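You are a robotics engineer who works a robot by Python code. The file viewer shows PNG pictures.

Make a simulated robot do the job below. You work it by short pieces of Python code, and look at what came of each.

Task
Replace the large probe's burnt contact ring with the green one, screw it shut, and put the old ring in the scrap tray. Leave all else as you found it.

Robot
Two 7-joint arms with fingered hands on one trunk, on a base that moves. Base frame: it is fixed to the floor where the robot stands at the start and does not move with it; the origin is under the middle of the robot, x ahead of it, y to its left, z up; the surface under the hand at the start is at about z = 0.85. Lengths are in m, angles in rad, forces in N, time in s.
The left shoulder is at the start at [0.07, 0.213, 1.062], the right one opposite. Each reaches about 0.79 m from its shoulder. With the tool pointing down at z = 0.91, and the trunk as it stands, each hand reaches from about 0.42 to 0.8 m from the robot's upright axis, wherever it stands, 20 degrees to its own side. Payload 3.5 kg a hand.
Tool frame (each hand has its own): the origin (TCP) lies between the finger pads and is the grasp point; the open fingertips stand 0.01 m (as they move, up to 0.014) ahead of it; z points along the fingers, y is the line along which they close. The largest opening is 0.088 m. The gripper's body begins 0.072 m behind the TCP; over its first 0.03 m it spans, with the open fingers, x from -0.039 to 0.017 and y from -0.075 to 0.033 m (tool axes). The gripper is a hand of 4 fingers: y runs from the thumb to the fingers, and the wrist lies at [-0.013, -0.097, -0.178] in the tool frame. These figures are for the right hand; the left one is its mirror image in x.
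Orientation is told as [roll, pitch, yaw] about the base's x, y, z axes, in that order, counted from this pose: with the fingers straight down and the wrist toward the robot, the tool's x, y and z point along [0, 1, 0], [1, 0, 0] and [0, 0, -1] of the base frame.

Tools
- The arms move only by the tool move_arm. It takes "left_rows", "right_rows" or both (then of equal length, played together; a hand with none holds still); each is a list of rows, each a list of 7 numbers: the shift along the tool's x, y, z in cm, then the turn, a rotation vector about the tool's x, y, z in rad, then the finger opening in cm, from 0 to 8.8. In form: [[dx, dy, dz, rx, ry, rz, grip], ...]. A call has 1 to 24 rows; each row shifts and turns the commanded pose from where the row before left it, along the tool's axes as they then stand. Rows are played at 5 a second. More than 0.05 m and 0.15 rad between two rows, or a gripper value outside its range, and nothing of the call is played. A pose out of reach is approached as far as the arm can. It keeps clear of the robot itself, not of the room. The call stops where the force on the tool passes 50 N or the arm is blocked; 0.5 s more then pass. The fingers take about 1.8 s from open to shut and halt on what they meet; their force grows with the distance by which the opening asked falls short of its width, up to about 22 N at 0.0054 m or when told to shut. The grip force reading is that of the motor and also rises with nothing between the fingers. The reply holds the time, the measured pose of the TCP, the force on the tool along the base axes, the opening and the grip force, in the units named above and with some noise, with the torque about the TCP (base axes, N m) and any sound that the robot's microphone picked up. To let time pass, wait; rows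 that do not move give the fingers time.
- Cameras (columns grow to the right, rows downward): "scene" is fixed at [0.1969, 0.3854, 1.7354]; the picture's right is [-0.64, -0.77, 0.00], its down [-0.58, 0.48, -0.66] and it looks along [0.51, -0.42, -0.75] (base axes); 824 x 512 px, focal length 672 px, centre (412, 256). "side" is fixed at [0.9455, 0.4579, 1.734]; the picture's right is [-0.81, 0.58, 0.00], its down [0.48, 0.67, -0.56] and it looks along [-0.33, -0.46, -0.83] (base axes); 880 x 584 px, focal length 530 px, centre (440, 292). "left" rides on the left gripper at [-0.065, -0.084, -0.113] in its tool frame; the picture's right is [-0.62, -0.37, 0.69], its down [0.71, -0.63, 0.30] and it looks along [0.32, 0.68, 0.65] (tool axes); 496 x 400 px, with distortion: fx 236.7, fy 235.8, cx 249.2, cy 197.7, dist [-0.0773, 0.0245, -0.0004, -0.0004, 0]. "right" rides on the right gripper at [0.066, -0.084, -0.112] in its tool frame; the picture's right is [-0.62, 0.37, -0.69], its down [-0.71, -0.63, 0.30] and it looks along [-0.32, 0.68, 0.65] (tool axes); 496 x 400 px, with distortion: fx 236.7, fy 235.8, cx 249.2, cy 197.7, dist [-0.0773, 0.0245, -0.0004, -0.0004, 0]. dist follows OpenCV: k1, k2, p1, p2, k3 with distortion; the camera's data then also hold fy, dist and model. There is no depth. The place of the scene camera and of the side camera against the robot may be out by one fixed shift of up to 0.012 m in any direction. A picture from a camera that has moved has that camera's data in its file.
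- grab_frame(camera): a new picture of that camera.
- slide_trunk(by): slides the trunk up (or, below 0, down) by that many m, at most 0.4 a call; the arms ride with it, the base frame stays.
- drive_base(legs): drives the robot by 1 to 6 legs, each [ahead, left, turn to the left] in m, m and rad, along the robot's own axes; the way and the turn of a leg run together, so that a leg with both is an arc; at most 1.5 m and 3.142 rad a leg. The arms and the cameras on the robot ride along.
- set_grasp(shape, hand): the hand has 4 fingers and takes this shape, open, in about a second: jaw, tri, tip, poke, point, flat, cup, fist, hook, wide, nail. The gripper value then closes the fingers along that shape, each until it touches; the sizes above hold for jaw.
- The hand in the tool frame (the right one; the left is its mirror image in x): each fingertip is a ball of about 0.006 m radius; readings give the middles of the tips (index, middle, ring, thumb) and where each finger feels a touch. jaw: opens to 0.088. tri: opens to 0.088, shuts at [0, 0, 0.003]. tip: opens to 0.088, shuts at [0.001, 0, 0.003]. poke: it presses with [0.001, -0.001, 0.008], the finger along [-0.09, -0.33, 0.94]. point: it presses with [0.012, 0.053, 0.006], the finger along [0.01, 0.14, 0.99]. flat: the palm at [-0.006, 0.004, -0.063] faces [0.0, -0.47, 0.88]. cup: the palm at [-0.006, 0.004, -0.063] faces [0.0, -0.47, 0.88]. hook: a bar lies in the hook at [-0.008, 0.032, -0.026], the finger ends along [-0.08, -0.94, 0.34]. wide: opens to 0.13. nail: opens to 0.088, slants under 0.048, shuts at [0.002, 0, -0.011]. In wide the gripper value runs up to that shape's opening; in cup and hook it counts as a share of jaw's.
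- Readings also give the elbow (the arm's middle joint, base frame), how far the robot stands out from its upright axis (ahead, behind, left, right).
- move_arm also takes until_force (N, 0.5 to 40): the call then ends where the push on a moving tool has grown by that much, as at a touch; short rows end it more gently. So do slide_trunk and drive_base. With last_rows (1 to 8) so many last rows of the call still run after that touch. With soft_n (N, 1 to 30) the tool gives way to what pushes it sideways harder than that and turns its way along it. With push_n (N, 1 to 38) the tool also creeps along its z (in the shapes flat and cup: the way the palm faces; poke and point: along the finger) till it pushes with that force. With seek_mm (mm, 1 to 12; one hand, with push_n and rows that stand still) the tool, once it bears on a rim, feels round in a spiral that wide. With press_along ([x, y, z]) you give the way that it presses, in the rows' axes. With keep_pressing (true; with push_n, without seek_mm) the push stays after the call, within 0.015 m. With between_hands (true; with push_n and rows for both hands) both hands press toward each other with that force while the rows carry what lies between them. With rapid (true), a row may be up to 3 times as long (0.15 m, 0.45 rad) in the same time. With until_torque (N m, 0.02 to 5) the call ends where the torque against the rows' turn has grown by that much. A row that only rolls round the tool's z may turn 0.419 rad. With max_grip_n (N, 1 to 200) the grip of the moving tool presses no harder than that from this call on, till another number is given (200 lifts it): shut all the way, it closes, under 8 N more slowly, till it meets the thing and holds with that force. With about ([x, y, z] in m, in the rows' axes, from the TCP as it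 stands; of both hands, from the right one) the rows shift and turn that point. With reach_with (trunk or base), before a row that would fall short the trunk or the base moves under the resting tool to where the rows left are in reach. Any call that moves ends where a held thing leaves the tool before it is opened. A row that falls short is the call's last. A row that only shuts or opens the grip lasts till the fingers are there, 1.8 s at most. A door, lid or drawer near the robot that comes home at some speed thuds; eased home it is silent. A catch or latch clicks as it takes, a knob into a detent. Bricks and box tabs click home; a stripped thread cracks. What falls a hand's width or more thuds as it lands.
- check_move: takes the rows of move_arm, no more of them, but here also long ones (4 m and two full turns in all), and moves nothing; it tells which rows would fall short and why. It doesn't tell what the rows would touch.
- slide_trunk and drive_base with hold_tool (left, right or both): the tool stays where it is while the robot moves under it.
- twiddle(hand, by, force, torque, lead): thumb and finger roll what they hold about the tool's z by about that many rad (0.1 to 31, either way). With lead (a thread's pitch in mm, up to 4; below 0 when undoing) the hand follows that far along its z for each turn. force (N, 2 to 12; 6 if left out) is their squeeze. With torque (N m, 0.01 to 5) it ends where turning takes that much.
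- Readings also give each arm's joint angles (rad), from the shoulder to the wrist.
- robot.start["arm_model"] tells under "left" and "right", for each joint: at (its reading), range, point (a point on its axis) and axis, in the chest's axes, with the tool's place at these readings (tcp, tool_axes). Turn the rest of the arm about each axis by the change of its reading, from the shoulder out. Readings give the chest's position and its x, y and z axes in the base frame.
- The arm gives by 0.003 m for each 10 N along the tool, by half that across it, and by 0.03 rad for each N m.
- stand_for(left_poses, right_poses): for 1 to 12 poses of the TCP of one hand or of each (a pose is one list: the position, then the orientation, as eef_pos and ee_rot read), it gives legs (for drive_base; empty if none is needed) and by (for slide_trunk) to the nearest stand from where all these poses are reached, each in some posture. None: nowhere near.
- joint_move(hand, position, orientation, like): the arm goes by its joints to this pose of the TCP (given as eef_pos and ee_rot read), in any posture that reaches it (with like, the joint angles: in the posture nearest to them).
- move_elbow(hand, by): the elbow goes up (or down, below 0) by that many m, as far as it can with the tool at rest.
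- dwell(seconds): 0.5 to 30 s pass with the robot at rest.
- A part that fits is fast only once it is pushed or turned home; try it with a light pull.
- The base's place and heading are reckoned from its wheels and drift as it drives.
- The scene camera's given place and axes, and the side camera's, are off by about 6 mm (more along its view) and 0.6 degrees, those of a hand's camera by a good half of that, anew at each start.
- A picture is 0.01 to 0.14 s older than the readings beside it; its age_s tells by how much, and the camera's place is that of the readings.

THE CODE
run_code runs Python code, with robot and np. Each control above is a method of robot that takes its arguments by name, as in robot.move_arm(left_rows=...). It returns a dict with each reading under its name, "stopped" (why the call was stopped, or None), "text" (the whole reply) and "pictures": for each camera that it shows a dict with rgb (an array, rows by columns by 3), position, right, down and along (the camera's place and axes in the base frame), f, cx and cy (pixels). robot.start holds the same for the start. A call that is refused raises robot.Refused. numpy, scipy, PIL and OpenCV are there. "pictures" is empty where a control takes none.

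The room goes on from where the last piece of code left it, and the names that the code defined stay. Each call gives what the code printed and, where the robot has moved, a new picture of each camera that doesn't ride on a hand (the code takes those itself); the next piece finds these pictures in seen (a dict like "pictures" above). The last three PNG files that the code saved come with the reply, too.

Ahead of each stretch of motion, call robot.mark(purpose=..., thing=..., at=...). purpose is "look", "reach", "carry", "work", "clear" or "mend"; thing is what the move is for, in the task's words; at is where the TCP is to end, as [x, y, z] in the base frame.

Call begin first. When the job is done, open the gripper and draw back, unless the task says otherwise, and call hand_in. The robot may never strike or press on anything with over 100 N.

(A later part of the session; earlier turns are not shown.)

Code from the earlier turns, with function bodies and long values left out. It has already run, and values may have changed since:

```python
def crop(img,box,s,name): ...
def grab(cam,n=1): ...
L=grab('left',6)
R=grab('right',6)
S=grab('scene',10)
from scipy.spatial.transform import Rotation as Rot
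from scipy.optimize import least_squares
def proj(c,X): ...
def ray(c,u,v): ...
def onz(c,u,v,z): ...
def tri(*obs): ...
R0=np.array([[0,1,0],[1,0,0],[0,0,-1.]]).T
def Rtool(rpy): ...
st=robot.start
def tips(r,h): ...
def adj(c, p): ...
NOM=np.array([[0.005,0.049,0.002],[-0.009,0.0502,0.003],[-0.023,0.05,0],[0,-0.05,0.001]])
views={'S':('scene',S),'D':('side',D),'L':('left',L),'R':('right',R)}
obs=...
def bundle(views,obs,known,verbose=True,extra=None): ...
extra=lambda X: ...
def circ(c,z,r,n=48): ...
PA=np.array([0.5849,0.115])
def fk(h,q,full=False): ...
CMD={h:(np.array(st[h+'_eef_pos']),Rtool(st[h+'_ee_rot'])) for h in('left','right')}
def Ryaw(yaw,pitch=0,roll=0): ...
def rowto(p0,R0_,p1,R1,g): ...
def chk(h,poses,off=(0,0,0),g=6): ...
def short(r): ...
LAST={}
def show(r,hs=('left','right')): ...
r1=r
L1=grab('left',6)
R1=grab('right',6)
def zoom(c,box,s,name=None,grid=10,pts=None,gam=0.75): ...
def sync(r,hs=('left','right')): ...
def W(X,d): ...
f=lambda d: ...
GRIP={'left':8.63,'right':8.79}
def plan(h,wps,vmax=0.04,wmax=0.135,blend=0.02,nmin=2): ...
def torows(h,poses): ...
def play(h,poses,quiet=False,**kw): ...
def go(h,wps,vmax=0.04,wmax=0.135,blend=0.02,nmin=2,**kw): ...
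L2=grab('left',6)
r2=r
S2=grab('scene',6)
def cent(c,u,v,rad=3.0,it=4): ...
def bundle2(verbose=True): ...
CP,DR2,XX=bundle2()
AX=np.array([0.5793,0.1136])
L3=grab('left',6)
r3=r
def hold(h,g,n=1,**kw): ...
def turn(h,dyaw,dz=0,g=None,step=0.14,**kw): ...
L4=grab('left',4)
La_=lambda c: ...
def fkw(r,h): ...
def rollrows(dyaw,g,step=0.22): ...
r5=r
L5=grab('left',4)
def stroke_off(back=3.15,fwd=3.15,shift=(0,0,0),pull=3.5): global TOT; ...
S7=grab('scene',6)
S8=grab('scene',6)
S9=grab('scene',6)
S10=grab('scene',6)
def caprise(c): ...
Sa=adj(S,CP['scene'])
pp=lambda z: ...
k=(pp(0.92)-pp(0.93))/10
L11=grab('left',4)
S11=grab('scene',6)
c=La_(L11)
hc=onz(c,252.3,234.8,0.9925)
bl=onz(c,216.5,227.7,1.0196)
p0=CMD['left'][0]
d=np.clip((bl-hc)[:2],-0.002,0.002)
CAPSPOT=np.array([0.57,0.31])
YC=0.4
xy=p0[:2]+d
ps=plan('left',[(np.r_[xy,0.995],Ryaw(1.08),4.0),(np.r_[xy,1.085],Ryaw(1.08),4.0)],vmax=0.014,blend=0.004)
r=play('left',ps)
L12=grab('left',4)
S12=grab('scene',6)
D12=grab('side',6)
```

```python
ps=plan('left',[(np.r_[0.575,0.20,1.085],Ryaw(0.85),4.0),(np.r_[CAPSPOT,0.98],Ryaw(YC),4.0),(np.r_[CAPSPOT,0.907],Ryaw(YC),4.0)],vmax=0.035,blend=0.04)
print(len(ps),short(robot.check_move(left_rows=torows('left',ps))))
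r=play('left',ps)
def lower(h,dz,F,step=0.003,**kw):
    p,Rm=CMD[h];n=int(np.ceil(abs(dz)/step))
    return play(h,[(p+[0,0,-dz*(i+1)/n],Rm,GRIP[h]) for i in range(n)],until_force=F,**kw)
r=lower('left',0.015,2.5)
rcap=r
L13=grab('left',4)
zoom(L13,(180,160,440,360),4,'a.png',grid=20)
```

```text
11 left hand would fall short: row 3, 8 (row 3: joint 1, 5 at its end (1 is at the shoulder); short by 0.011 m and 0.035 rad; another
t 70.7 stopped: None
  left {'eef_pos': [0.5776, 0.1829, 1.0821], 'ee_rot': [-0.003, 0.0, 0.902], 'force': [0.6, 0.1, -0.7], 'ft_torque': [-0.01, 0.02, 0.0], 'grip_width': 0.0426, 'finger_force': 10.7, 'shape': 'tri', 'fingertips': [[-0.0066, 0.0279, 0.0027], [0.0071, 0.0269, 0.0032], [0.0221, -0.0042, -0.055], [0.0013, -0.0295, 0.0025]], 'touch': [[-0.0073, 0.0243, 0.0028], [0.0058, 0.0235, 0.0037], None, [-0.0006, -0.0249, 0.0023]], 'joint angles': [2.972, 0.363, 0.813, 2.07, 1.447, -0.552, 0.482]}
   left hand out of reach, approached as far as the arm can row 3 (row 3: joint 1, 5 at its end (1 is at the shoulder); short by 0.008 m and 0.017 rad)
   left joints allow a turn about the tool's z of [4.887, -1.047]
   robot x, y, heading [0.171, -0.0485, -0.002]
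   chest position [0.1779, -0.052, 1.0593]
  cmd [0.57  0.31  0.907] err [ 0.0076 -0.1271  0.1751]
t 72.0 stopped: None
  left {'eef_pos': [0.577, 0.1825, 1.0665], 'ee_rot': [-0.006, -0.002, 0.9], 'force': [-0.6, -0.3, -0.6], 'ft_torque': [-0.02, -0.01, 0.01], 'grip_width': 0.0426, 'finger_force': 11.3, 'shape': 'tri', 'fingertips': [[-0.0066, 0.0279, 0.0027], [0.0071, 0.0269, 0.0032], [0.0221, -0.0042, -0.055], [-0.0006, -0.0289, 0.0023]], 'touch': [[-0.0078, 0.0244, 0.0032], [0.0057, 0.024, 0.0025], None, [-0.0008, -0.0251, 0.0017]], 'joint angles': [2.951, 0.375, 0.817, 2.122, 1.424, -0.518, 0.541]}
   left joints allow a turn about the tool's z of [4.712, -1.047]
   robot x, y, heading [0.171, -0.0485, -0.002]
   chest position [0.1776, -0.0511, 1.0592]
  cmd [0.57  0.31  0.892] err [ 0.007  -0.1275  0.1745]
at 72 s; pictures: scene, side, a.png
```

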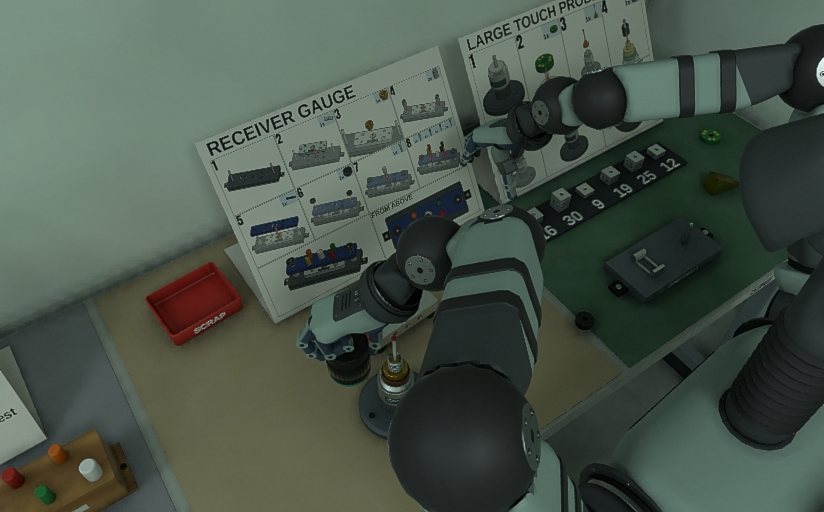

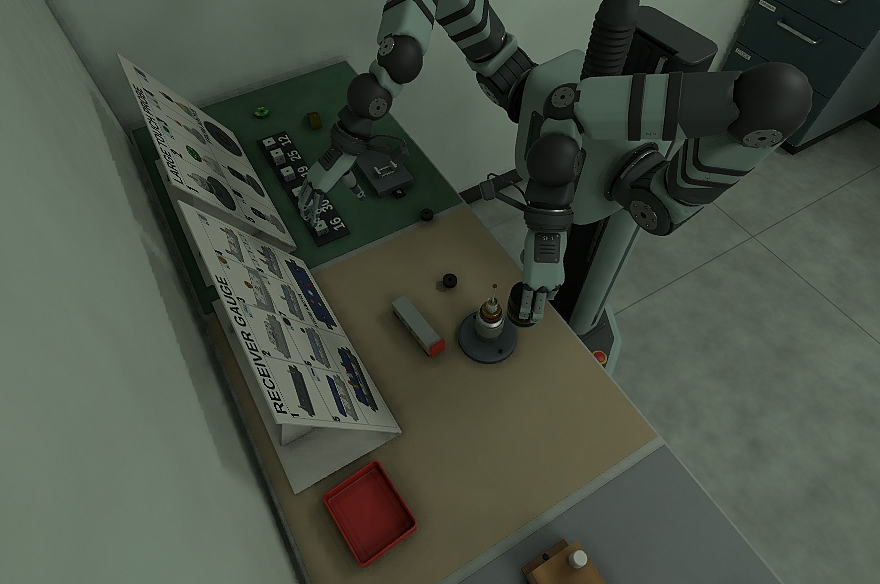

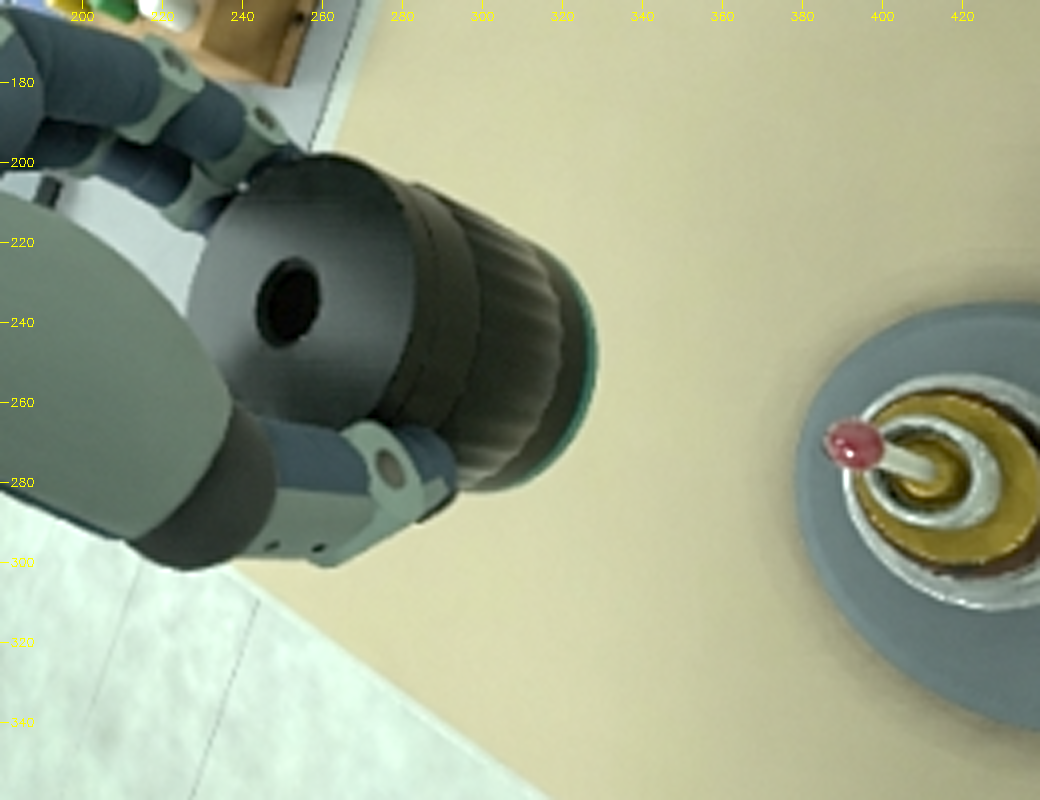

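```python
def reach(h,poses):
    rows=torows(h,poses)
    if len(rows)>24:
        idx=np.unique(np.round(np.linspace(0,len(poses)-1,24)).astype(int));rows=torows(h,[poses[i] for i in idx])
    return robot.check_move(**{h+'_rows':rows})['text'].split('\n')[0]
def play(h,poses,quiet=False,check=True,**kw):
    if check:
        t=reach(h,poses)
        if 'every row is in reach' not in t: raise RuntimeError(t)
    for i in range(0,len(poses),24):
        part=poses[i:i+24]
        r=robot.move_arm(**{h+'_rows':torows(h,part)},**kw)
        fell=any('out of reach' in k for k in r)
        if r['stopped'] or fell or kw.get('push_n') or kw.get('soft_n'): sync(r,(h,))
        else: CMD[h]=(np.array(part[-1][0]),part[-1][1])
        GRIP[h]=part[-1][2]
        if r['stopped'] or fell: break
    LAST['r']=r
    if not quiet or fell:
        show(r,(h,)); print('  cmd',CMD[h][0],'err',np.array(r[h+'_eef_pos'])-CMD[h][0])
    if fell: raise RuntimeError('fell short')
    return r
sync(r,('left',))
CAPSPOT=np.array([0.58,0.32]);YC=0.0
robot.mark(purpose='carry',thing="large probe's cap",at=[CAPSPOT[0],CAPSPOT[1],0.899])
ps=plan('left',[(np.r_[CAPSPOT,0.97],Ryaw(YC),4.0),(np.r_[CAPSPOT,0.907],Ryaw(YC),4.0)],vmax=0.035,blend=0.04)
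r=play('left',ps)
r=lower('left',0.015,2.5)
rcap=r
L14=grab('left',4)
zoom(L14,(180,160,440,360),4,'a.png',grid=20)
```

```text
t 75.2 stopped: None
  left {'eef_pos': [0.5805, 0.3203, 0.9095], 'ee_rot': [-0.004, 0.005, -0.002], 'force': [-0.5, -0.2, -0.9], 'ft_torque': [-0.03, -0.02, -0.01], 'grip_width': 0.0426, 'finger_force': 10.5, 'shape': 'tri', 'fingertips': [[-0.0066, 0.0279, 0.0027], [0.0071, 0.0269, 0.0032], [0.0221, -0.0042, -0.055], [-0.0006, -0.0289, 0.0023]], 'touch': [[-0.0077, 0.0244, 0.003], [0.0063, 0.024, 0.003], None, [-0.0008, -0.0251, 0.0023]], 'joint angles': [2.925, 1.585, 0.654, 2.26, 1.417, 0.136, -0.901]}
   left joints allow a turn about the tool's z of [3.316, -4.363]
   robot x, y, heading [0.171, -0.0485, -0.002]
   chest position [0.178, -0.0496, 1.0595]
  cmd [0.58  0.32  0.907] err [0.0005 0.0003 0.0025]
t 76.9 stopped: stopped in row 5 (left hand): the force on the tool changed by as much as was asked; the commanded pose now lies on the row's line, as far along as the tool got
  left {'eef_pos': [0.5795, 0.3197, 0.8947], 'ee_rot': [-0.004, 0.005, -0.002], 'force': [-0.5, -0.4, 0.0], 'ft_torque': [-0.03, -0.01, -0.04], 'grip_width': 0.0426, 'finger_force': 10.6, 'shape': 'tri', 'fingertips': [[-0.0066, 0.0279, 0.0027], [0.0071, 0.0269, 0.0032], [0.0221, -0.0042, -0.055], [-0.0006, -0.0289, 0.0023]], 'touch': [[-0.007, 0.0244, 0.0025], [0.0058, 0.0238, 0.0032], None, [-0.0013, -0.0257, 0.0017]], 'joint angles': [2.906, 1.616, 0.637, 2.267, 1.401, 0.175, -0.92]}
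   left joints allow a turn about the tool's z of [3.316, -4.363]
   robot x, y, heading [0.171, -0.0485, -0.002]
   chest position [0.1778, -0.0497, 1.0595]
   stopped in row 5 (left hand) the force on the tool changed by as much as was asked; the commanded pose now lies on the row's line, as far along as the tool got
  cmd [0.5795 0.3197 0.8947] err [0. 0. 0.]
at 77 s; pictures: scene, side, a.png
```

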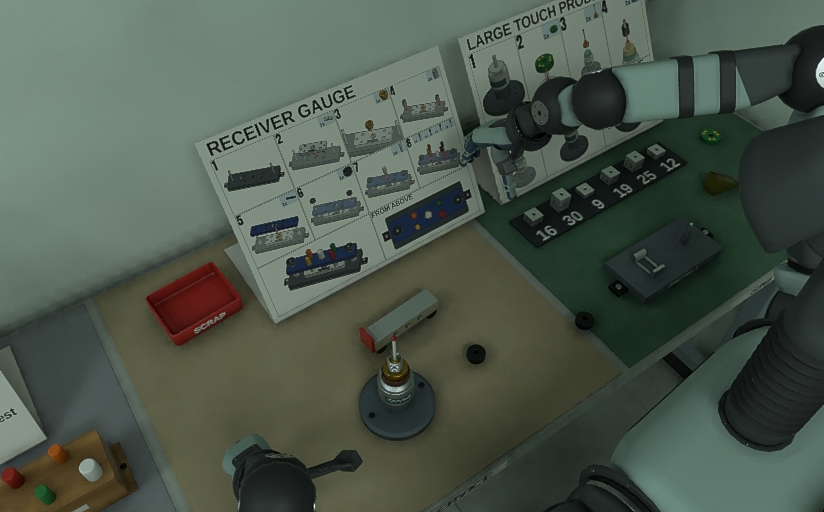

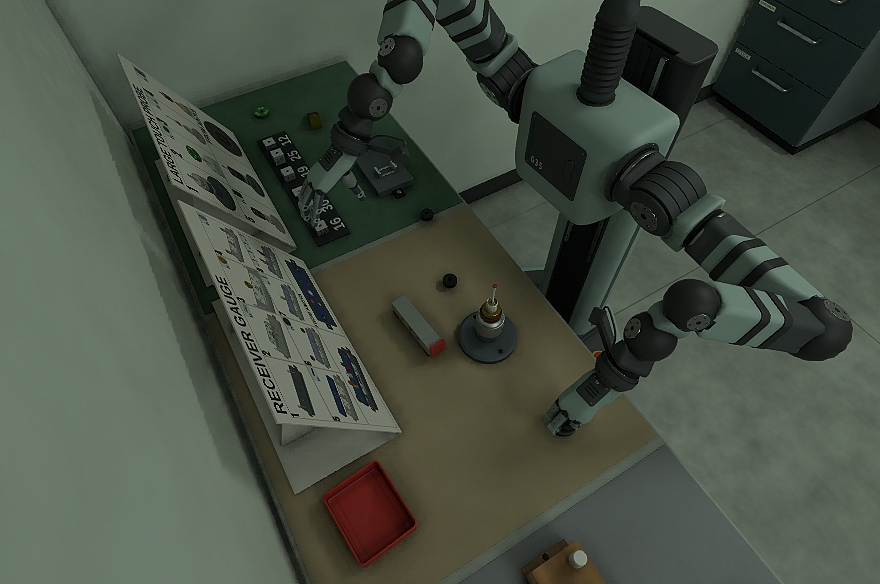

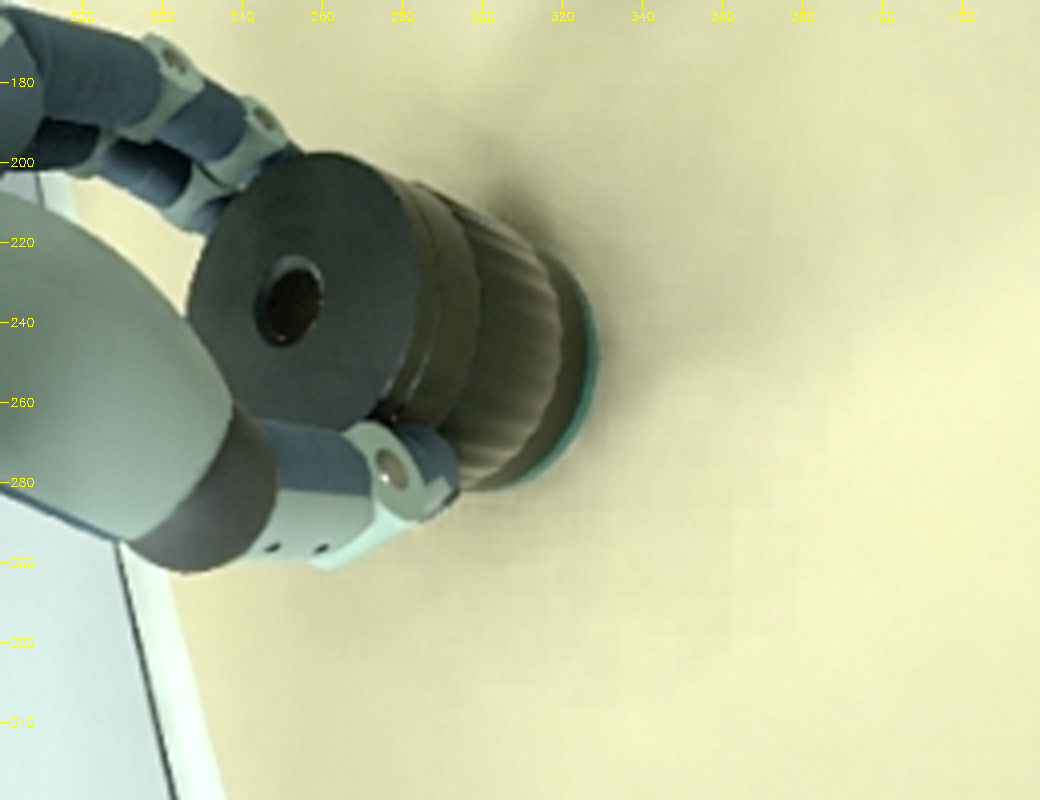

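```python
S14=grab('scene',12);D14=grab('side',12)
def fixw(c,name):
    # fixed camera expressed in the robot's reckoned frame after the drive
    d=adj(c,CP[name]);a=-DR2[2];Rz=Rot.from_rotvec([0,0,a]).as_matrix()
    o=np.r_[PA,0];d['position']=Rz@(d['position']-o-np.r_[DR2[:2],0])+o
    for q in('right','down','along'): d[q]=Rz@d[q]
    return d
Sw,Dw=fixw(S14,'scene'),fixw(D14,'side')
print(proj(Sw,XX['ball']),proj(Dw,XX['ball']))
def stack(ax): return np.vstack([circ(ax,0.9735,0.0095,24),circ(ax,0.950,0.0165,36),circ(ax,0.9415,0.018,36),circ(ax,0.932,0.018,36),circ(ax,0.922,0.025,36)])
zoom(Sw,(370,330,420,410),13,'a.png',pts=proj(Sw,stack(AX)))
c=La_(L12);ax12=onz(c,335.5,260.5,0.9705);print(ax12,onz(c,404.2,288.2,0.8642),XX['bolt1'])
zoom(c,(320,235,395,300),14,'b.png',pts=proj(c,stack(AX)))
zoom(Dw,(465,275,515,345),14,'c.png',pts=proj(Dw,stack(AX)))
```

```text
[392.6388 337.8708] [494.6286 285.6677]
[0.5758 0.1164 0.9705] [0.573  0.074  0.8642] [0.5758 0.0717 0.8643]
at 77 s; pictures: a.png, b.png, c.png
```

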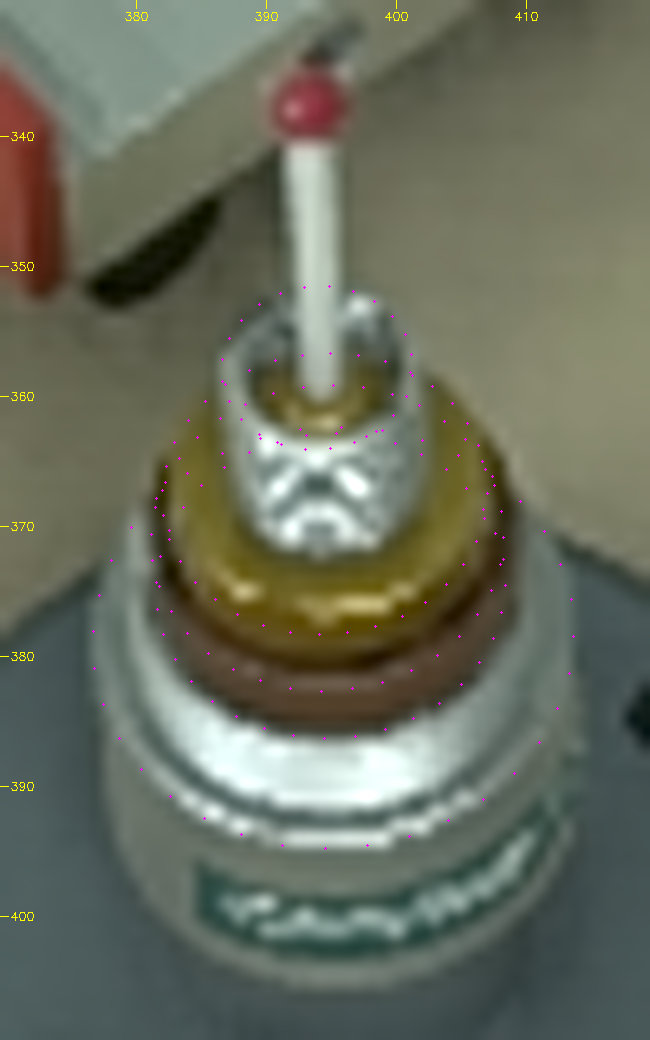

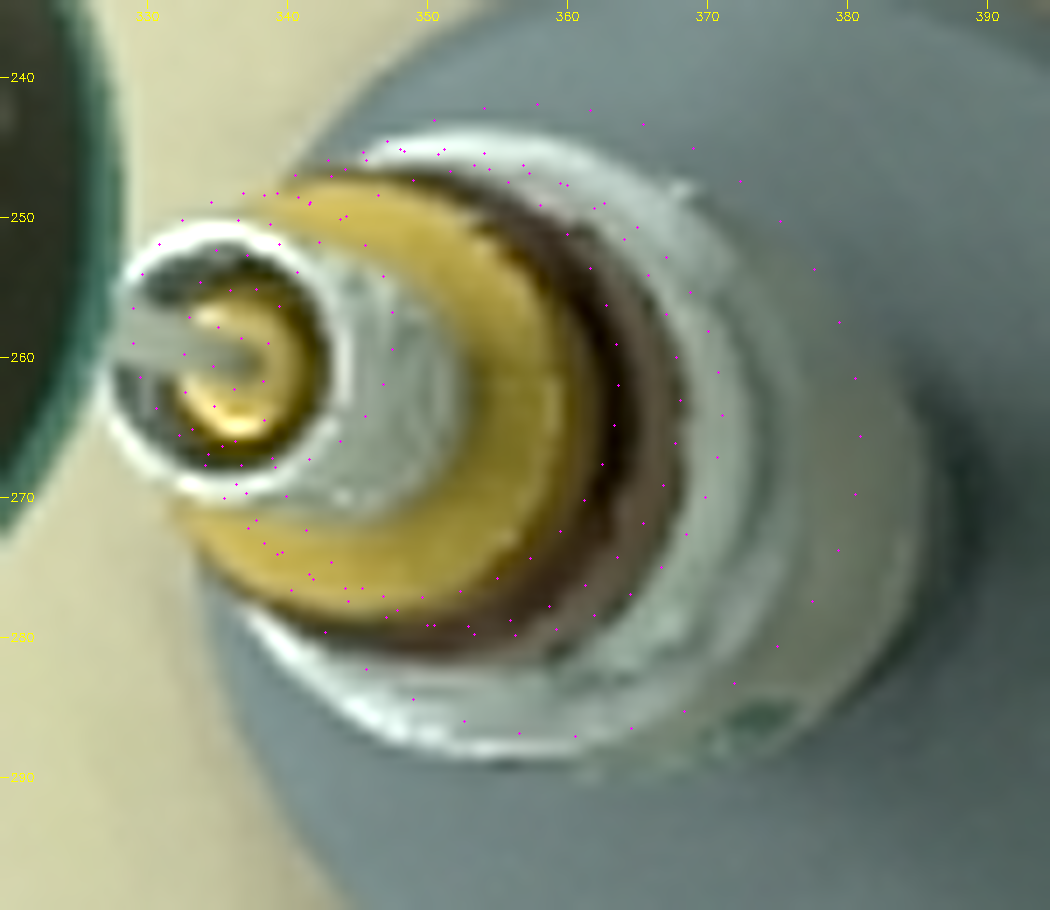

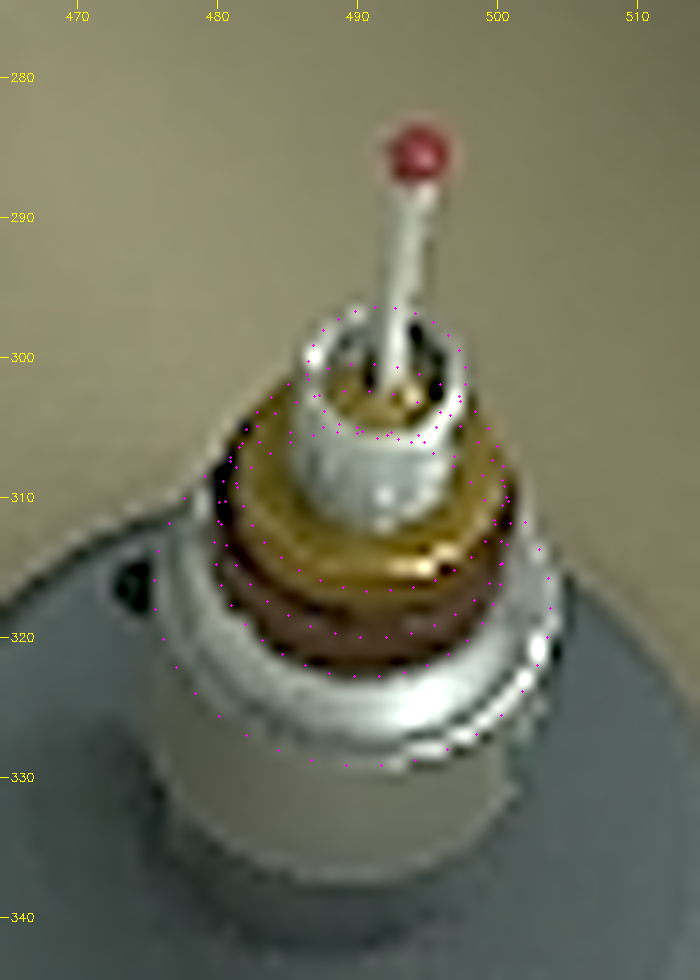

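```python
CAPPOSE=(np.array(rcap['left_eef_pos']),Rtool(rcap['left_ee_rot']))
robot.mark(purpose='clear',thing="large probe's cap",at=[0.58,0.30,0.96])
p=CMD['left'][0].copy();Rm=CMD['left'][1]
ps=[(p,Rm,6.6)];GRIP['left']=6.6
ps+=plan('left',[(p+[0,0,0.035],Ryaw(0),6.6),(np.r_[0.58,0.29,0.975],Ryaw(-0.15),7.5)],vmax=0.03,blend=0.02)
r=play('left',ps)
robot.mark(purpose='reach',thing='stylus carrier with its spring',at=[AX[0],AX[1],1.0])
r=robot.set_grasp(shape='tip',hand='left');show(r,('left',));GRIP['left']=8.7
YS=-0.6
ps=plan('left',[(np.r_[0.579,0.19,1.048],Ryaw(-0.45),4.5),(np.r_[AX,1.048],Ryaw(YS),3.0)],vmax=0.035,blend=0.03)
r=play('left',ps);r15=r
L15=grab('left',6);c=La_(L15)
zoom(c,(200,170,420,340),5,'a.png',grid=10,pts=proj(c,np.vstack([stack(AX),[np.r_[AX,1.0196]]])))
```

```text
t 79.6 stopped: None
  left {'eef_pos': [0.5773, 0.2896, 0.9742], 'ee_rot': [0.006, 0.0, -0.152], 'force': [-0.9, 0.8, 0.6], 'ft_torque': [0.0, 0.01, -0.02], 'grip_width': 0.0753, 'finger_force': 0.1, 'shape': 'tri', 'fingertips': [[-0.0078, 0.0435, 0.004], [0.0063, 0.0427, 0.0032], [0.021, -0.0067, -0.0467], [0.0001, -0.045, 0.0018]], 'joint angles': [2.819, 1.433, 0.939, 2.236, 1.436, -0.101, -0.913]}
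   left joints allow a turn about the tool's z of [1.571, -4.014]
   robot x, y, heading [0.171, -0.0485, -0.002]
   chest position [0.1779, -0.0496, 1.0598]
  cmd [0.58  0.29  0.975] err [-0.0027 -0.0004 -0.0008]
t 80.5 stopped: None
  left {'eef_pos': [0.5778, 0.2895, 0.9746], 'ee_rot': [0.005, 0.001, -0.151], 'force': [-0.3, 0.1, -0.2], 'ft_torque': [-0.01, 0.02, 0.01], 'grip_width': 0.0816, 'finger_force': 0.1, 'shape': 'tip', 'fingertips': [[-0.0002, 0.0502, 0.0018], [0.0079, -0.0029, -0.0379], [0.021, -0.0067, -0.0467], [-0.0003, -0.0505, 0.0013]], 'joint angles': [2.819, 1.431, 0.937, 2.234, 1.435, -0.101, -0.911]}
   robot x, y, heading [0.171, -0.0485, -0.002]
   chest position [0.178, -0.0496, 1.0598]
t 82.8 stopped: None
  left {'eef_pos': [0.5784, 0.1118, 1.0472], 'ee_rot': [0.005, 0.001, -0.601], 'force': [0.0, -0.9, -0.1], 'ft_torque': [0.0, 0.02, 0.02], 'grip_width': 0.0288, 'finger_force': 0.0, 'shape': 'tip', 'fingertips': [[-0.0001, 0.0205, 0.0029], [0.0081, -0.003, -0.0401], [0.0205, -0.0062, -0.0471], [0.0003, -0.0195, 0.0035]], 'joint angles': [2.697, 0.949, 1.161, 2.211, 1.079, -0.393, -0.738]}
   left joints allow a turn about the tool's z of [3.316, -2.443]
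   robot x, y, heading [0.171, -0.0485, -0.002]
   chest position [0.179, -0.0511, 1.0585]
  cmd [0.5793 0.1136 1.048 ] err [-0.0009 -0.0018 -0.0008]
at 83 s; pictures: scene, side, a.png
```

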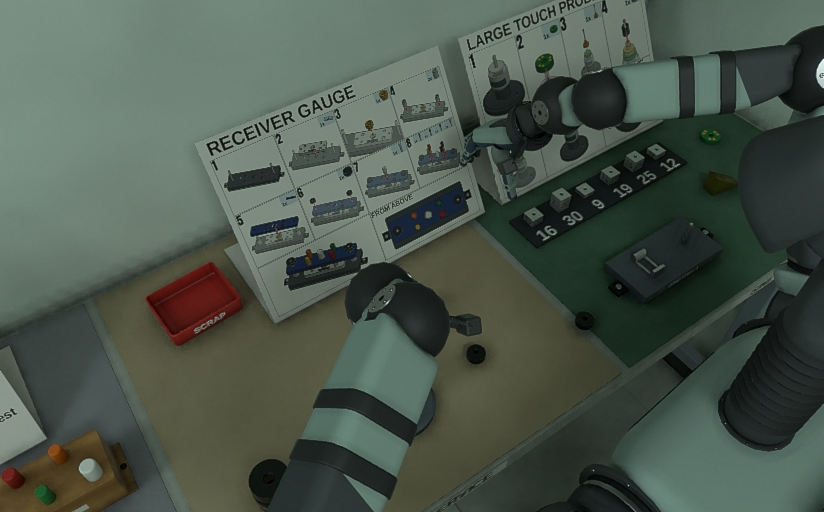

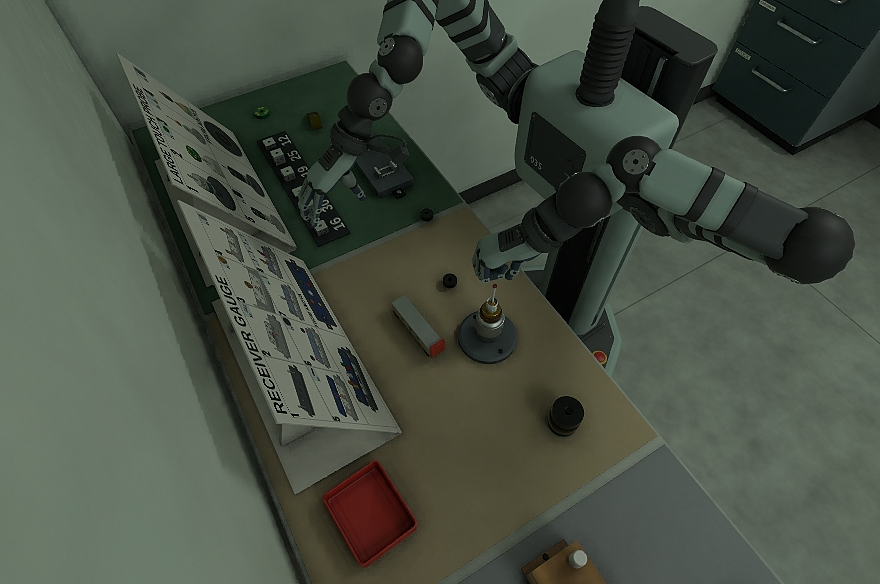

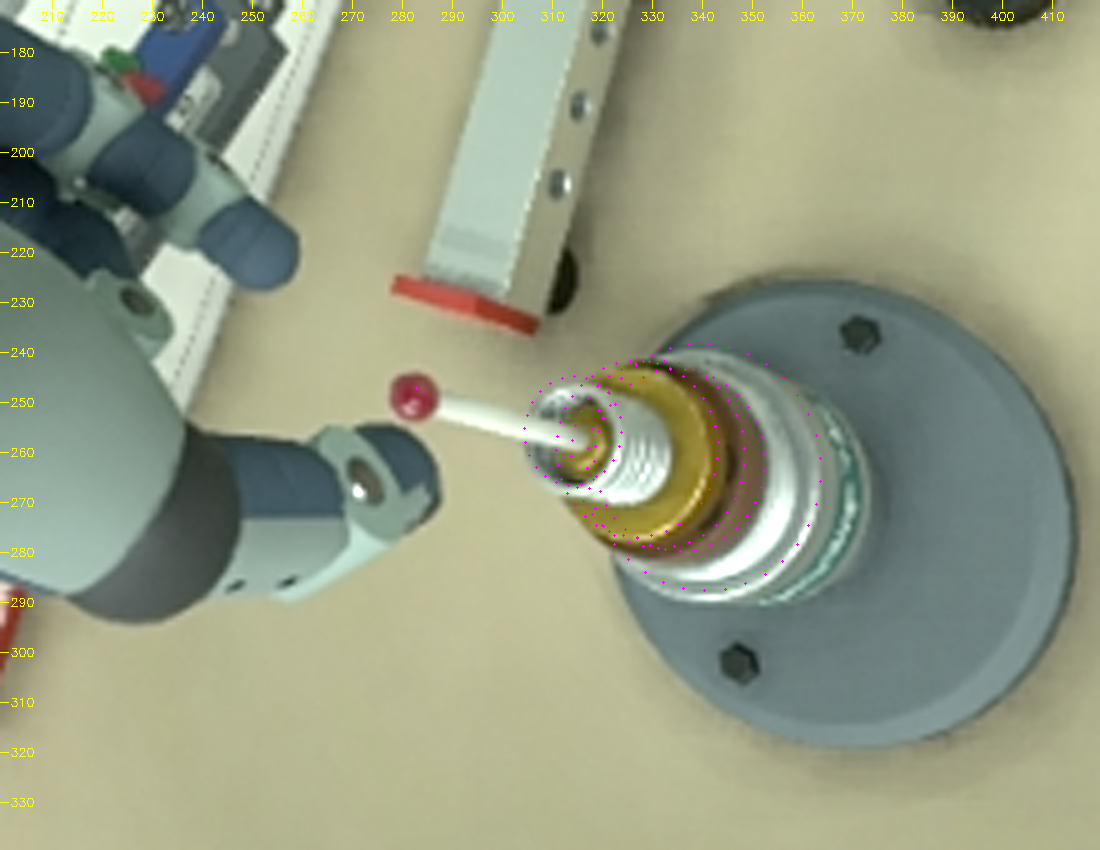

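```python
def camtool(c,r,h):
    p=np.array(r[h+'_eef_pos']);Rm=Rtool(r[h+'_ee_rot'])
    return Rm.T@(c['position']-p),Rm.T@np.stack([c['right'],c['down'],c['along']],1)
for cc,rr in [(L,st),(L1,r1),(L2,r2),(L3,r3),(L5,r5),(L14,rcap),(L15,r15)]:
    a,b=camtool(cc,rr,'left');print(a,b[:,2],b[:,0])
def shiftfit(c,pairs,wz=None):
    f=lambda d:np.r_[np.concatenate([proj(c,np.array(X)+d)-uv for X,uv in pairs])/0.4,d[2]/(wz or 0.002)]
    s=least_squares(f,np.zeros(3),x_scale=0.001);print('res',s.fun[:-1]*0.4);return s.x
c=La_(L15)
d=shiftfit(c,[(XX['ball'],(282.3,248.7)),(XX['bolt1'],(371.4,236.2)),(XX['bolt2'],(347.4,302.2)),(XX['h1'],(319.5,176)),(XX['h2'],(315,190.7))]);print(d,XX['ball']+d)
print(onz(c,282.3,248.7,1.0196))
print(proj(c,tips(r15,'left')))
```

```text
[-0.0679 -0.0845 -0.1143] [0.3236 0.6823 0.6555] [-0.6203 -0.3702  0.6915]
[-0.0661 -0.086  -0.1128] [0.3256 0.684  0.6529] [-0.6183 -0.3684  0.6943]
[-0.0661 -0.0833 -0.1124] [0.3244 0.6826 0.6548] [-0.6221 -0.3674  0.6914]
[-0.066  -0.083  -0.1137] [0.3237 0.6849 0.6528] [-0.6192 -0.3684  0.6934]
[-0.064  -0.0851 -0.1126] [0.3236 0.6829 0.6549] [-0.6216 -0.3685  0.6913]
[-0.0666 -0.0855 -0.1135] [0.3253 0.6825 0.6544] [-0.6194 -0.3691  0.6928]
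[-0.0666 -0.0855 -0.1136] [0.323  0.6834 0.6547] [-0.6204 -0.3697  0.6918]
res [ 0.0913  0.4825 -0.3665 -0.2643 -0.0499 -0.1501  0.0702 -0.5549  0.2528
  0.1035]
[-0.0005  0.0013  0.0003] [0.5788 0.1151 1.0199]
[0.5792 0.1148 1.0196]
[[251.3209 217.9895]
 [205.1756 237.6686]
 [183.6489 254.0638]
 [275.5535 262.9019]]
at 83 s; pictures: none, as the robot has not moved
```

```python
def orth(B):
    U,_,Vt=np.linalg.svd(B);return U@Vt
pr=[(L,st),(L1,r1),(L2,r2),(L3,r3),(L5,r5),(L14,rcap),(L15,r15)]
BL=orth(np.mean([camtool(a,b,'left')[1] for a,b in pr],0))
Mx=np.diag([-1,1,1.]);BR=Mx@BL@np.diag([-1,1,1.])
print(BR, camtool(R,st,'right')[1],camtool(R,st,'right')[0],camtool(R1,r1,'right')[0])
CT={'left':(np.array([-0.0658,-0.0843,-0.1129]),BL),'right':(np.array([0.0658,-0.0843,-0.1127]),BR)}
def toolpose(c,h):
    B=orth(np.stack([c['right'],c['down'],c['along']],1));Rm=B@CT[h][1].T
    return np.array(c['position'])-Rm@CT[h][0],Rm
def now(h): return toolpose(robot.grab_frame(camera=h)['pictures'][h],h)
def rpy(Rm): return Rot.from_matrix(Rm@R0.T).as_euler('xyz')
def sync(r=None,hs=('left','right')):
    for h in hs: CMD[h]=now(h)
def tw(c,h,T):
    p,Rm=toolpose(c,h);return p+np.atleast_2d(T)@Rm.T
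tR=tw(R,'right',NOM);tL=tw(L,'left',NOM*[-1,1,1])
known2=[('R',tR[0],(256.5,189)),('R',tR[1],(267.7,202.5)),('R',tR[2],(281.7,213)),('R',tR[3],(189.5,325.5)),
('L',tL[0],(241,190)),('L',tL[1],(231,202.5)),('L',tL[2],(218,212.5)),('L',tL[3],(300.5,311)),
('S',tR[3],(580.5,288.3)),('S',tR[0],(522.5,246)),('D',tR[3],(459.7,172.5)),('D',tR[0],(416.3,196.8)),
('L15',tw(L15,'left',[0,0.0204,0.003])[0],(251.2,219.4))]
views.update({'L3':('left',L3),'L4':('left',L4),'L5':('left',L5),'L12':('left',L12),'L13':('left',L13),'L15':('left',L15)})
obs['bolt2'].update({'L3':(371.7,283),'L4':(350.8,303.8),'L15':(347.4,302.2)})
obs['bolt1'].update({'L5':(373.3,283.2),'L12':(404.2,288.2),'L15':(371.4,236.2)})
obs['captop'].update({'L3':(247,237.2)})
obs['ball'].update({'L15':(282.3,248.7),'L13':(392.8,270.5)})
obs['h1']['L15']=(319.5,176);obs['h2']['L15']=(315,190.7)
CP,DR2,XX=bundle2()
for q in CP: print(q,CP[q])
print(DR2)
for q in ['ball','captop','bolt1','bolt2','green','trayA','trayB','trayC','knob1','barB']: print(q,XX[q])
c=La_(L15)
d=shiftfit(c,[(XX['ball'],(282.3,248.7)),(XX['bolt1'],(371.4,236.2)),(XX['bolt2'],(347.4,302.2)),(XX['h1'],(319.5,176)),(XX['h2'],(315,190.7))]);print(d,XX['ball']+d)
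print(now('left')[0],rpy(now('left')[1]),CMD['left'][0])
```

```text
[[-0.6202 -0.7144 -0.3242]
 [ 0.3688 -0.6302  0.6832]
 [-0.6924  0.3042  0.6543]] [[-0.6206 -0.7143 -0.3233]
 [ 0.368  -0.6295  0.6843]
 [-0.6924  0.3058  0.6536]] [ 0.0654 -0.0859 -0.1123] [ 0.0646 -0.0852 -0.1123]
cardBL L [ 0.9832 -0.2833]
sd ball [0.0004 0.0004 0.0009] sd left [0.0006 0.0005 0.0007 0.0023 0.0021 0.002 ] sd right [0.0008 0.0008 0.001  0.0037 0.0033 0.0026]
scene [ 0.0005  0.0095  0.0182 -0.0104 -0.0144  0.0027]
side [ 0.0046 -0.0004  0.0141 -0.0039  0.004  -0.0024]
left [-0.0014  0.0005 -0.003   0.0004  0.0037 -0.0047]
right [ 0.0022 -0.0002  0.0104 -0.0035 -0.0015 -0.0033]
[ 0.0037 -0.0004  0.0015]
ball [0.5784 0.114  1.0205]
captop [0.5785 0.114  0.9794]
bolt1 [0.5743 0.0726 0.8665]
bolt2 [0.5816 0.1559 0.8665]
green [ 0.642  -0.7239  0.8619]
trayA [0.9639 0.197  0.878 ]
trayB [0.9629 0.3111 0.8783]
trayC [0.8705 0.3104 0.8783]
knob1 [ 0.5638 -0.0239  0.8695]
barB [ 0.6631 -0.0348  0.8858]
res [ 0.0745  0.3006 -0.1285 -0.0546 -0.218  -0.1341  0.0742 -0.4495  0.201
  0.0792]
[-0.0006 -0.0001  0.0001] [0.5778 0.1139 1.0206]
[0.5769 0.1117 1.0479] [ 0.0042  0.0013 -0.602 ] [0.5793 0.1136 1.048 ]
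at 83 s; pictures: none, as the robot has not moved
```

```python
S15=grab('scene',8);D15=grab('side',8)
sync(hs=('left',))
SX=np.array([0.5779,0.1139])
r=play('left',plan('left',[(np.r_[SX,1.03],Ryaw(YS),2.4),(np.r_[SX,1.001],Ryaw(YS),1.8)],vmax=0.016,blend=0.01));r16=r
L16=grab('left',6);c=La_(L16);print(now('left')[0],rpy(now('left')[1]))
axis_t=tw(L16,'left',[[0,0,z] for z in np.arange(-0.02,0.06,0.005)])
zoom(c,(210,200,350,300),8,'a.png',grid=10,pts=proj(c,np.vstack([axis_t,tw(L16,'left',r['left_fingertips'])])))
zoom(D15,(535,385,595,445),12,'b.png')
zoom(S15,(235,445,305,512),12,'c.png')
```

```text
t 84.3 stopped: None
  left {'eef_pos': [0.5801, 0.1156, 1.0011], 'ee_rot': [0.005, 0.003, -0.601], 'force': [-0.3, 0.0, -0.1], 'ft_torque': [0.0, -0.02, 0.01], 'grip_width': 0.0187, 'finger_force': 0.1, 'shape': 'tip', 'fingertips': [[-0.0002, 0.0164, 0.0036], [0.0072, -0.0027, -0.04], [0.0205, -0.0062, -0.0471], [0.0, -0.0151, 0.0021]], 'joint angles': [2.623, 0.998, 1.101, 2.307, 1.025, -0.255, -0.738]}
   left joints allow a turn about the tool's z of [2.967, -2.618]
   robot x, y, heading [0.171, -0.0485, -0.002]
   chest position [0.179, -0.051, 1.0586]
  cmd [0.5779 0.1139 1.001 ] err [0.0022 0.0017 0.0001]
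[0.5791 0.1153 1.0005] [ 0.0026  0.003  -0.6027]
at 84 s; pictures: scene, side, a.png, b.png, c.png
```

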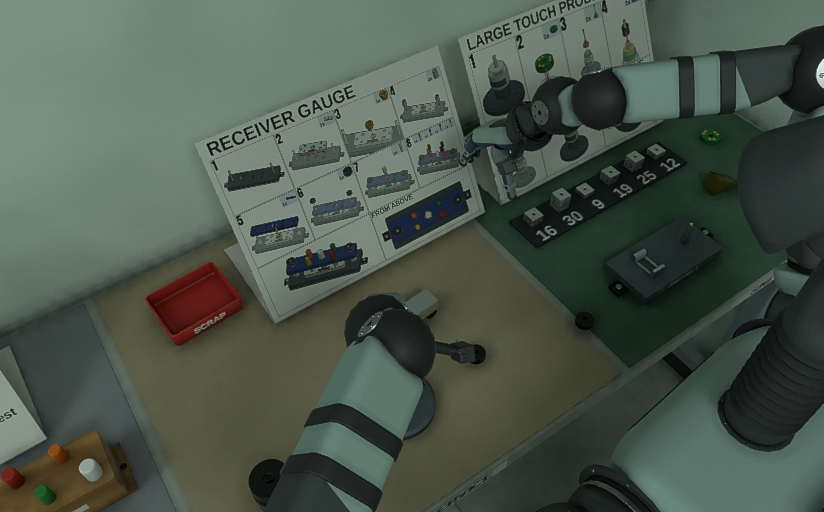

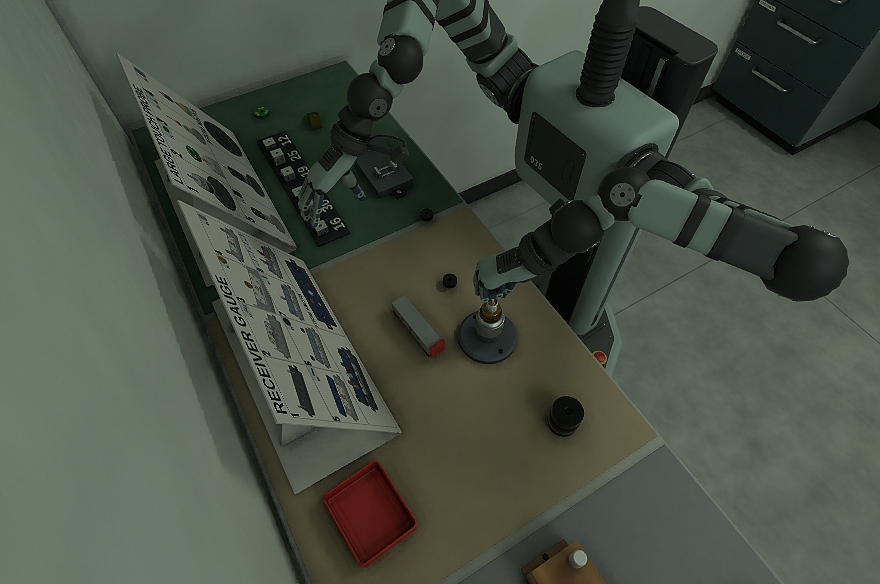

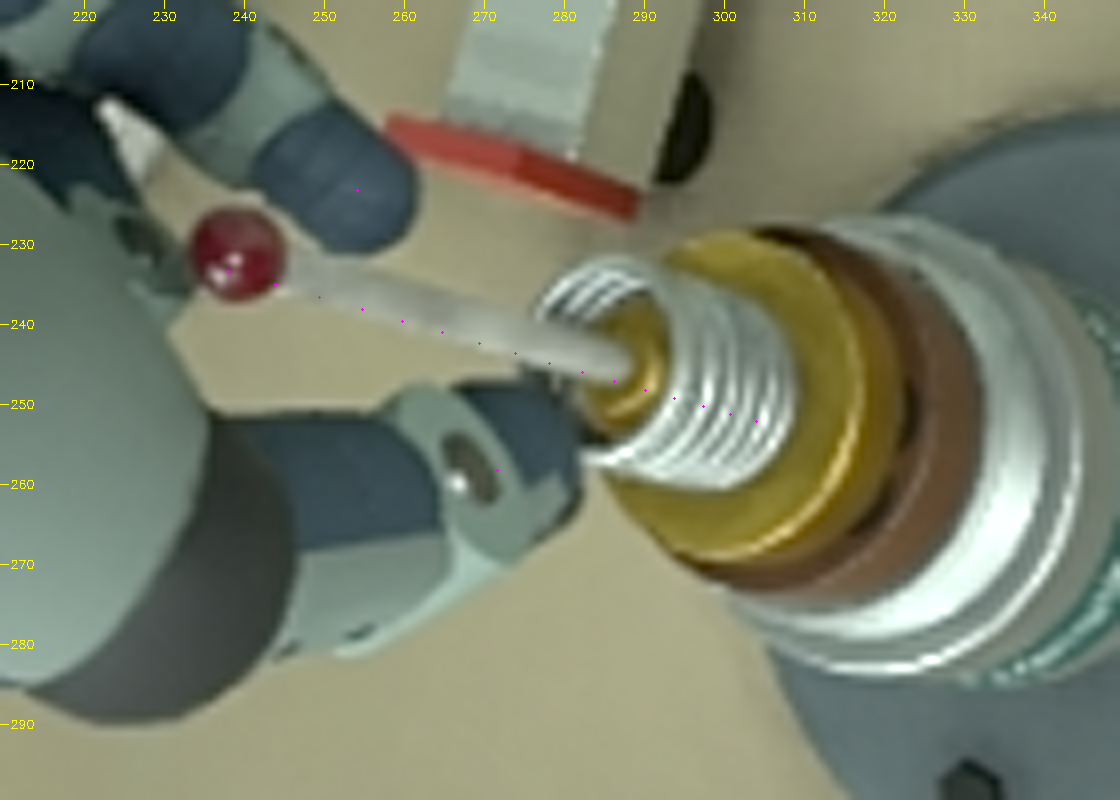

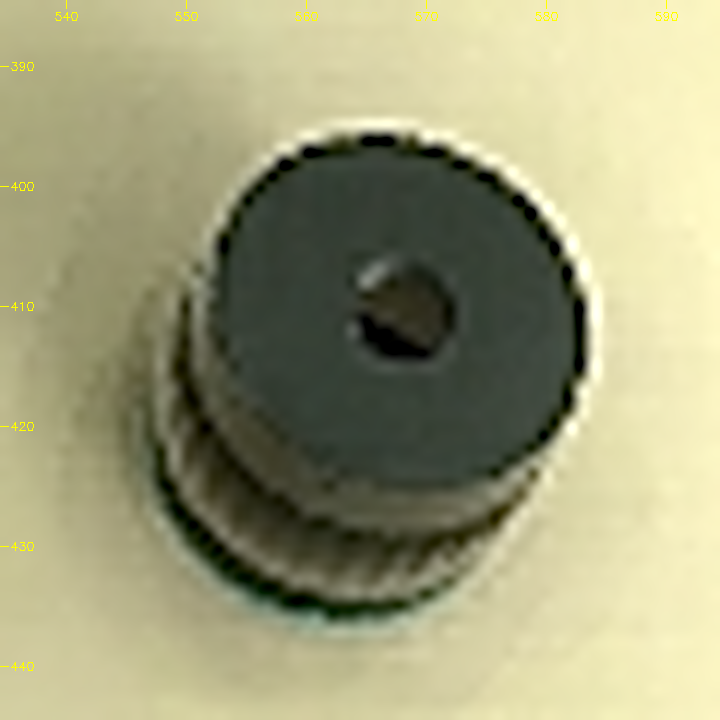

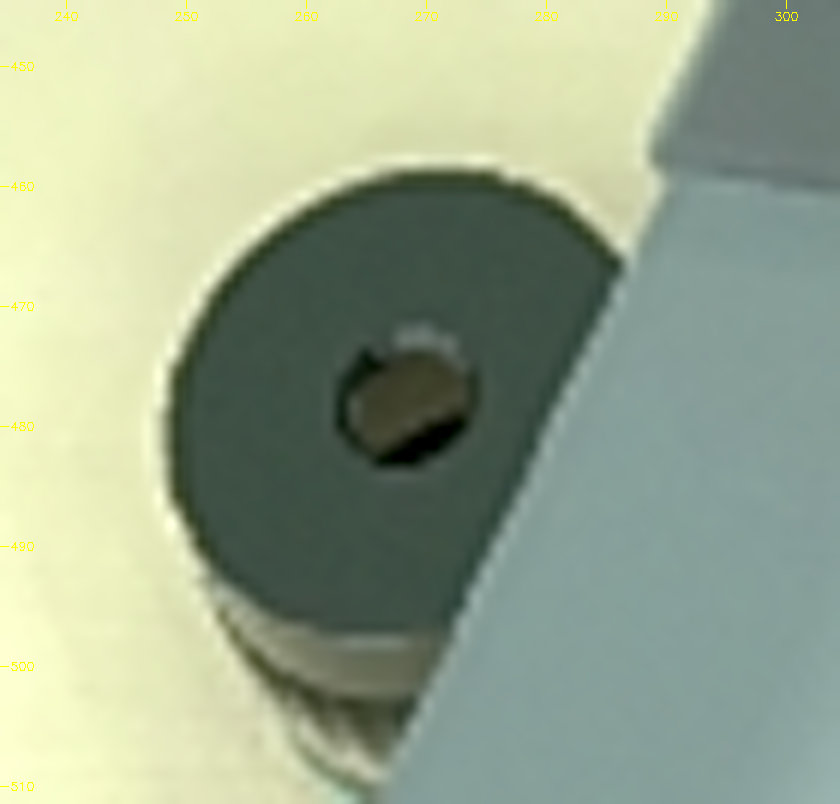

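```python
def intool(c,h,uv,ztool=None,zw=None):
    ca=adj(c,CP[h]);p,Rm=toolpose(c,h)
    o,d=ray(ca,*uv)
    if zw is not None: X=o+d*(zw-o[2])/d[2]; return Rm.T@(X-p)
    o=Rm.T@(o-p);d=Rm.T@d;return o+d*(ztool-o[2])/d[2]
e=intool(L16,'left',(239,231.2),zw=1.0206);print(e)
print('cap on bench',tri((fixw(S15,'scene'),268.4,477.5),(fixw(D15,'side'),568,410.4)),tri((fixw(S15,'scene'),268.4,477.5),(La_(L14),251.8,234.5)),toolpose(L14,'left')[0],[intool(L14,'left',(251.8,234.5),ztool=z) for z in(-0.007,-0.009)])
sync(hs=('left',));p,Rm=CMD['left']
q=p+Rm@np.array([e[0],e[1],0])
r=play('left',[(q,Rm,1.2),(q,Rm,1.2)])
L17=grab('left',4);print(now('left')[0]);c=La_(L17)
zoom(c,(210,200,350,300),8,'a.png',grid=10,pts=proj(c,tw(L17,'left',[[0,0,z] for z in np.arange(-0.02,0.06,0.005)]+r['left_fingertips'])))
```

```text
[-0.0014  0.0005 -0.0201]
cap on bench (array([0.5771, 0.3169, 0.905 ]), [0.0006, 0.0006]) (array([0.5769, 0.3162, 0.9063]), [0.0003, 0.0003]) [0.5782 0.3191 0.8953] [array([-0.0005,  0.0022, -0.007 ]), array([-0.0017,  0.0006, -0.009 ])]
t 85.2 stopped: None
  left {'eef_pos': [0.5784, 0.1147, 1.0001], 'ee_rot': [0.005, 0.001, -0.601], 'force': [-0.7, -0.6, -0.2], 'ft_torque': [-0.01, -0.01, -0.03], 'grip_width': 0.0095, 'finger_force': 0.1, 'shape': 'tip', 'fingertips': [[-0.0002, 0.0122, 0.0042], [0.0069, -0.0029, -0.0387], [0.0204, -0.0064, -0.0465], [0.0006, -0.0115, 0.0022]], 'joint angles': [2.623, 0.995, 1.103, 2.309, 1.023, -0.257, -0.735]}
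   left joints allow a turn about the tool's z of [2.967, -2.618]
   robot x, y, heading [0.171, -0.0485, -0.002]
   chest position [0.1791, -0.051, 1.0586]
  cmd [0.5788 0.1139 1.0005] err [-0.0004  0.0008 -0.0004]
[0.5793 0.1144 1.0021]
at 85 s; pictures: scene, side, a.png
```

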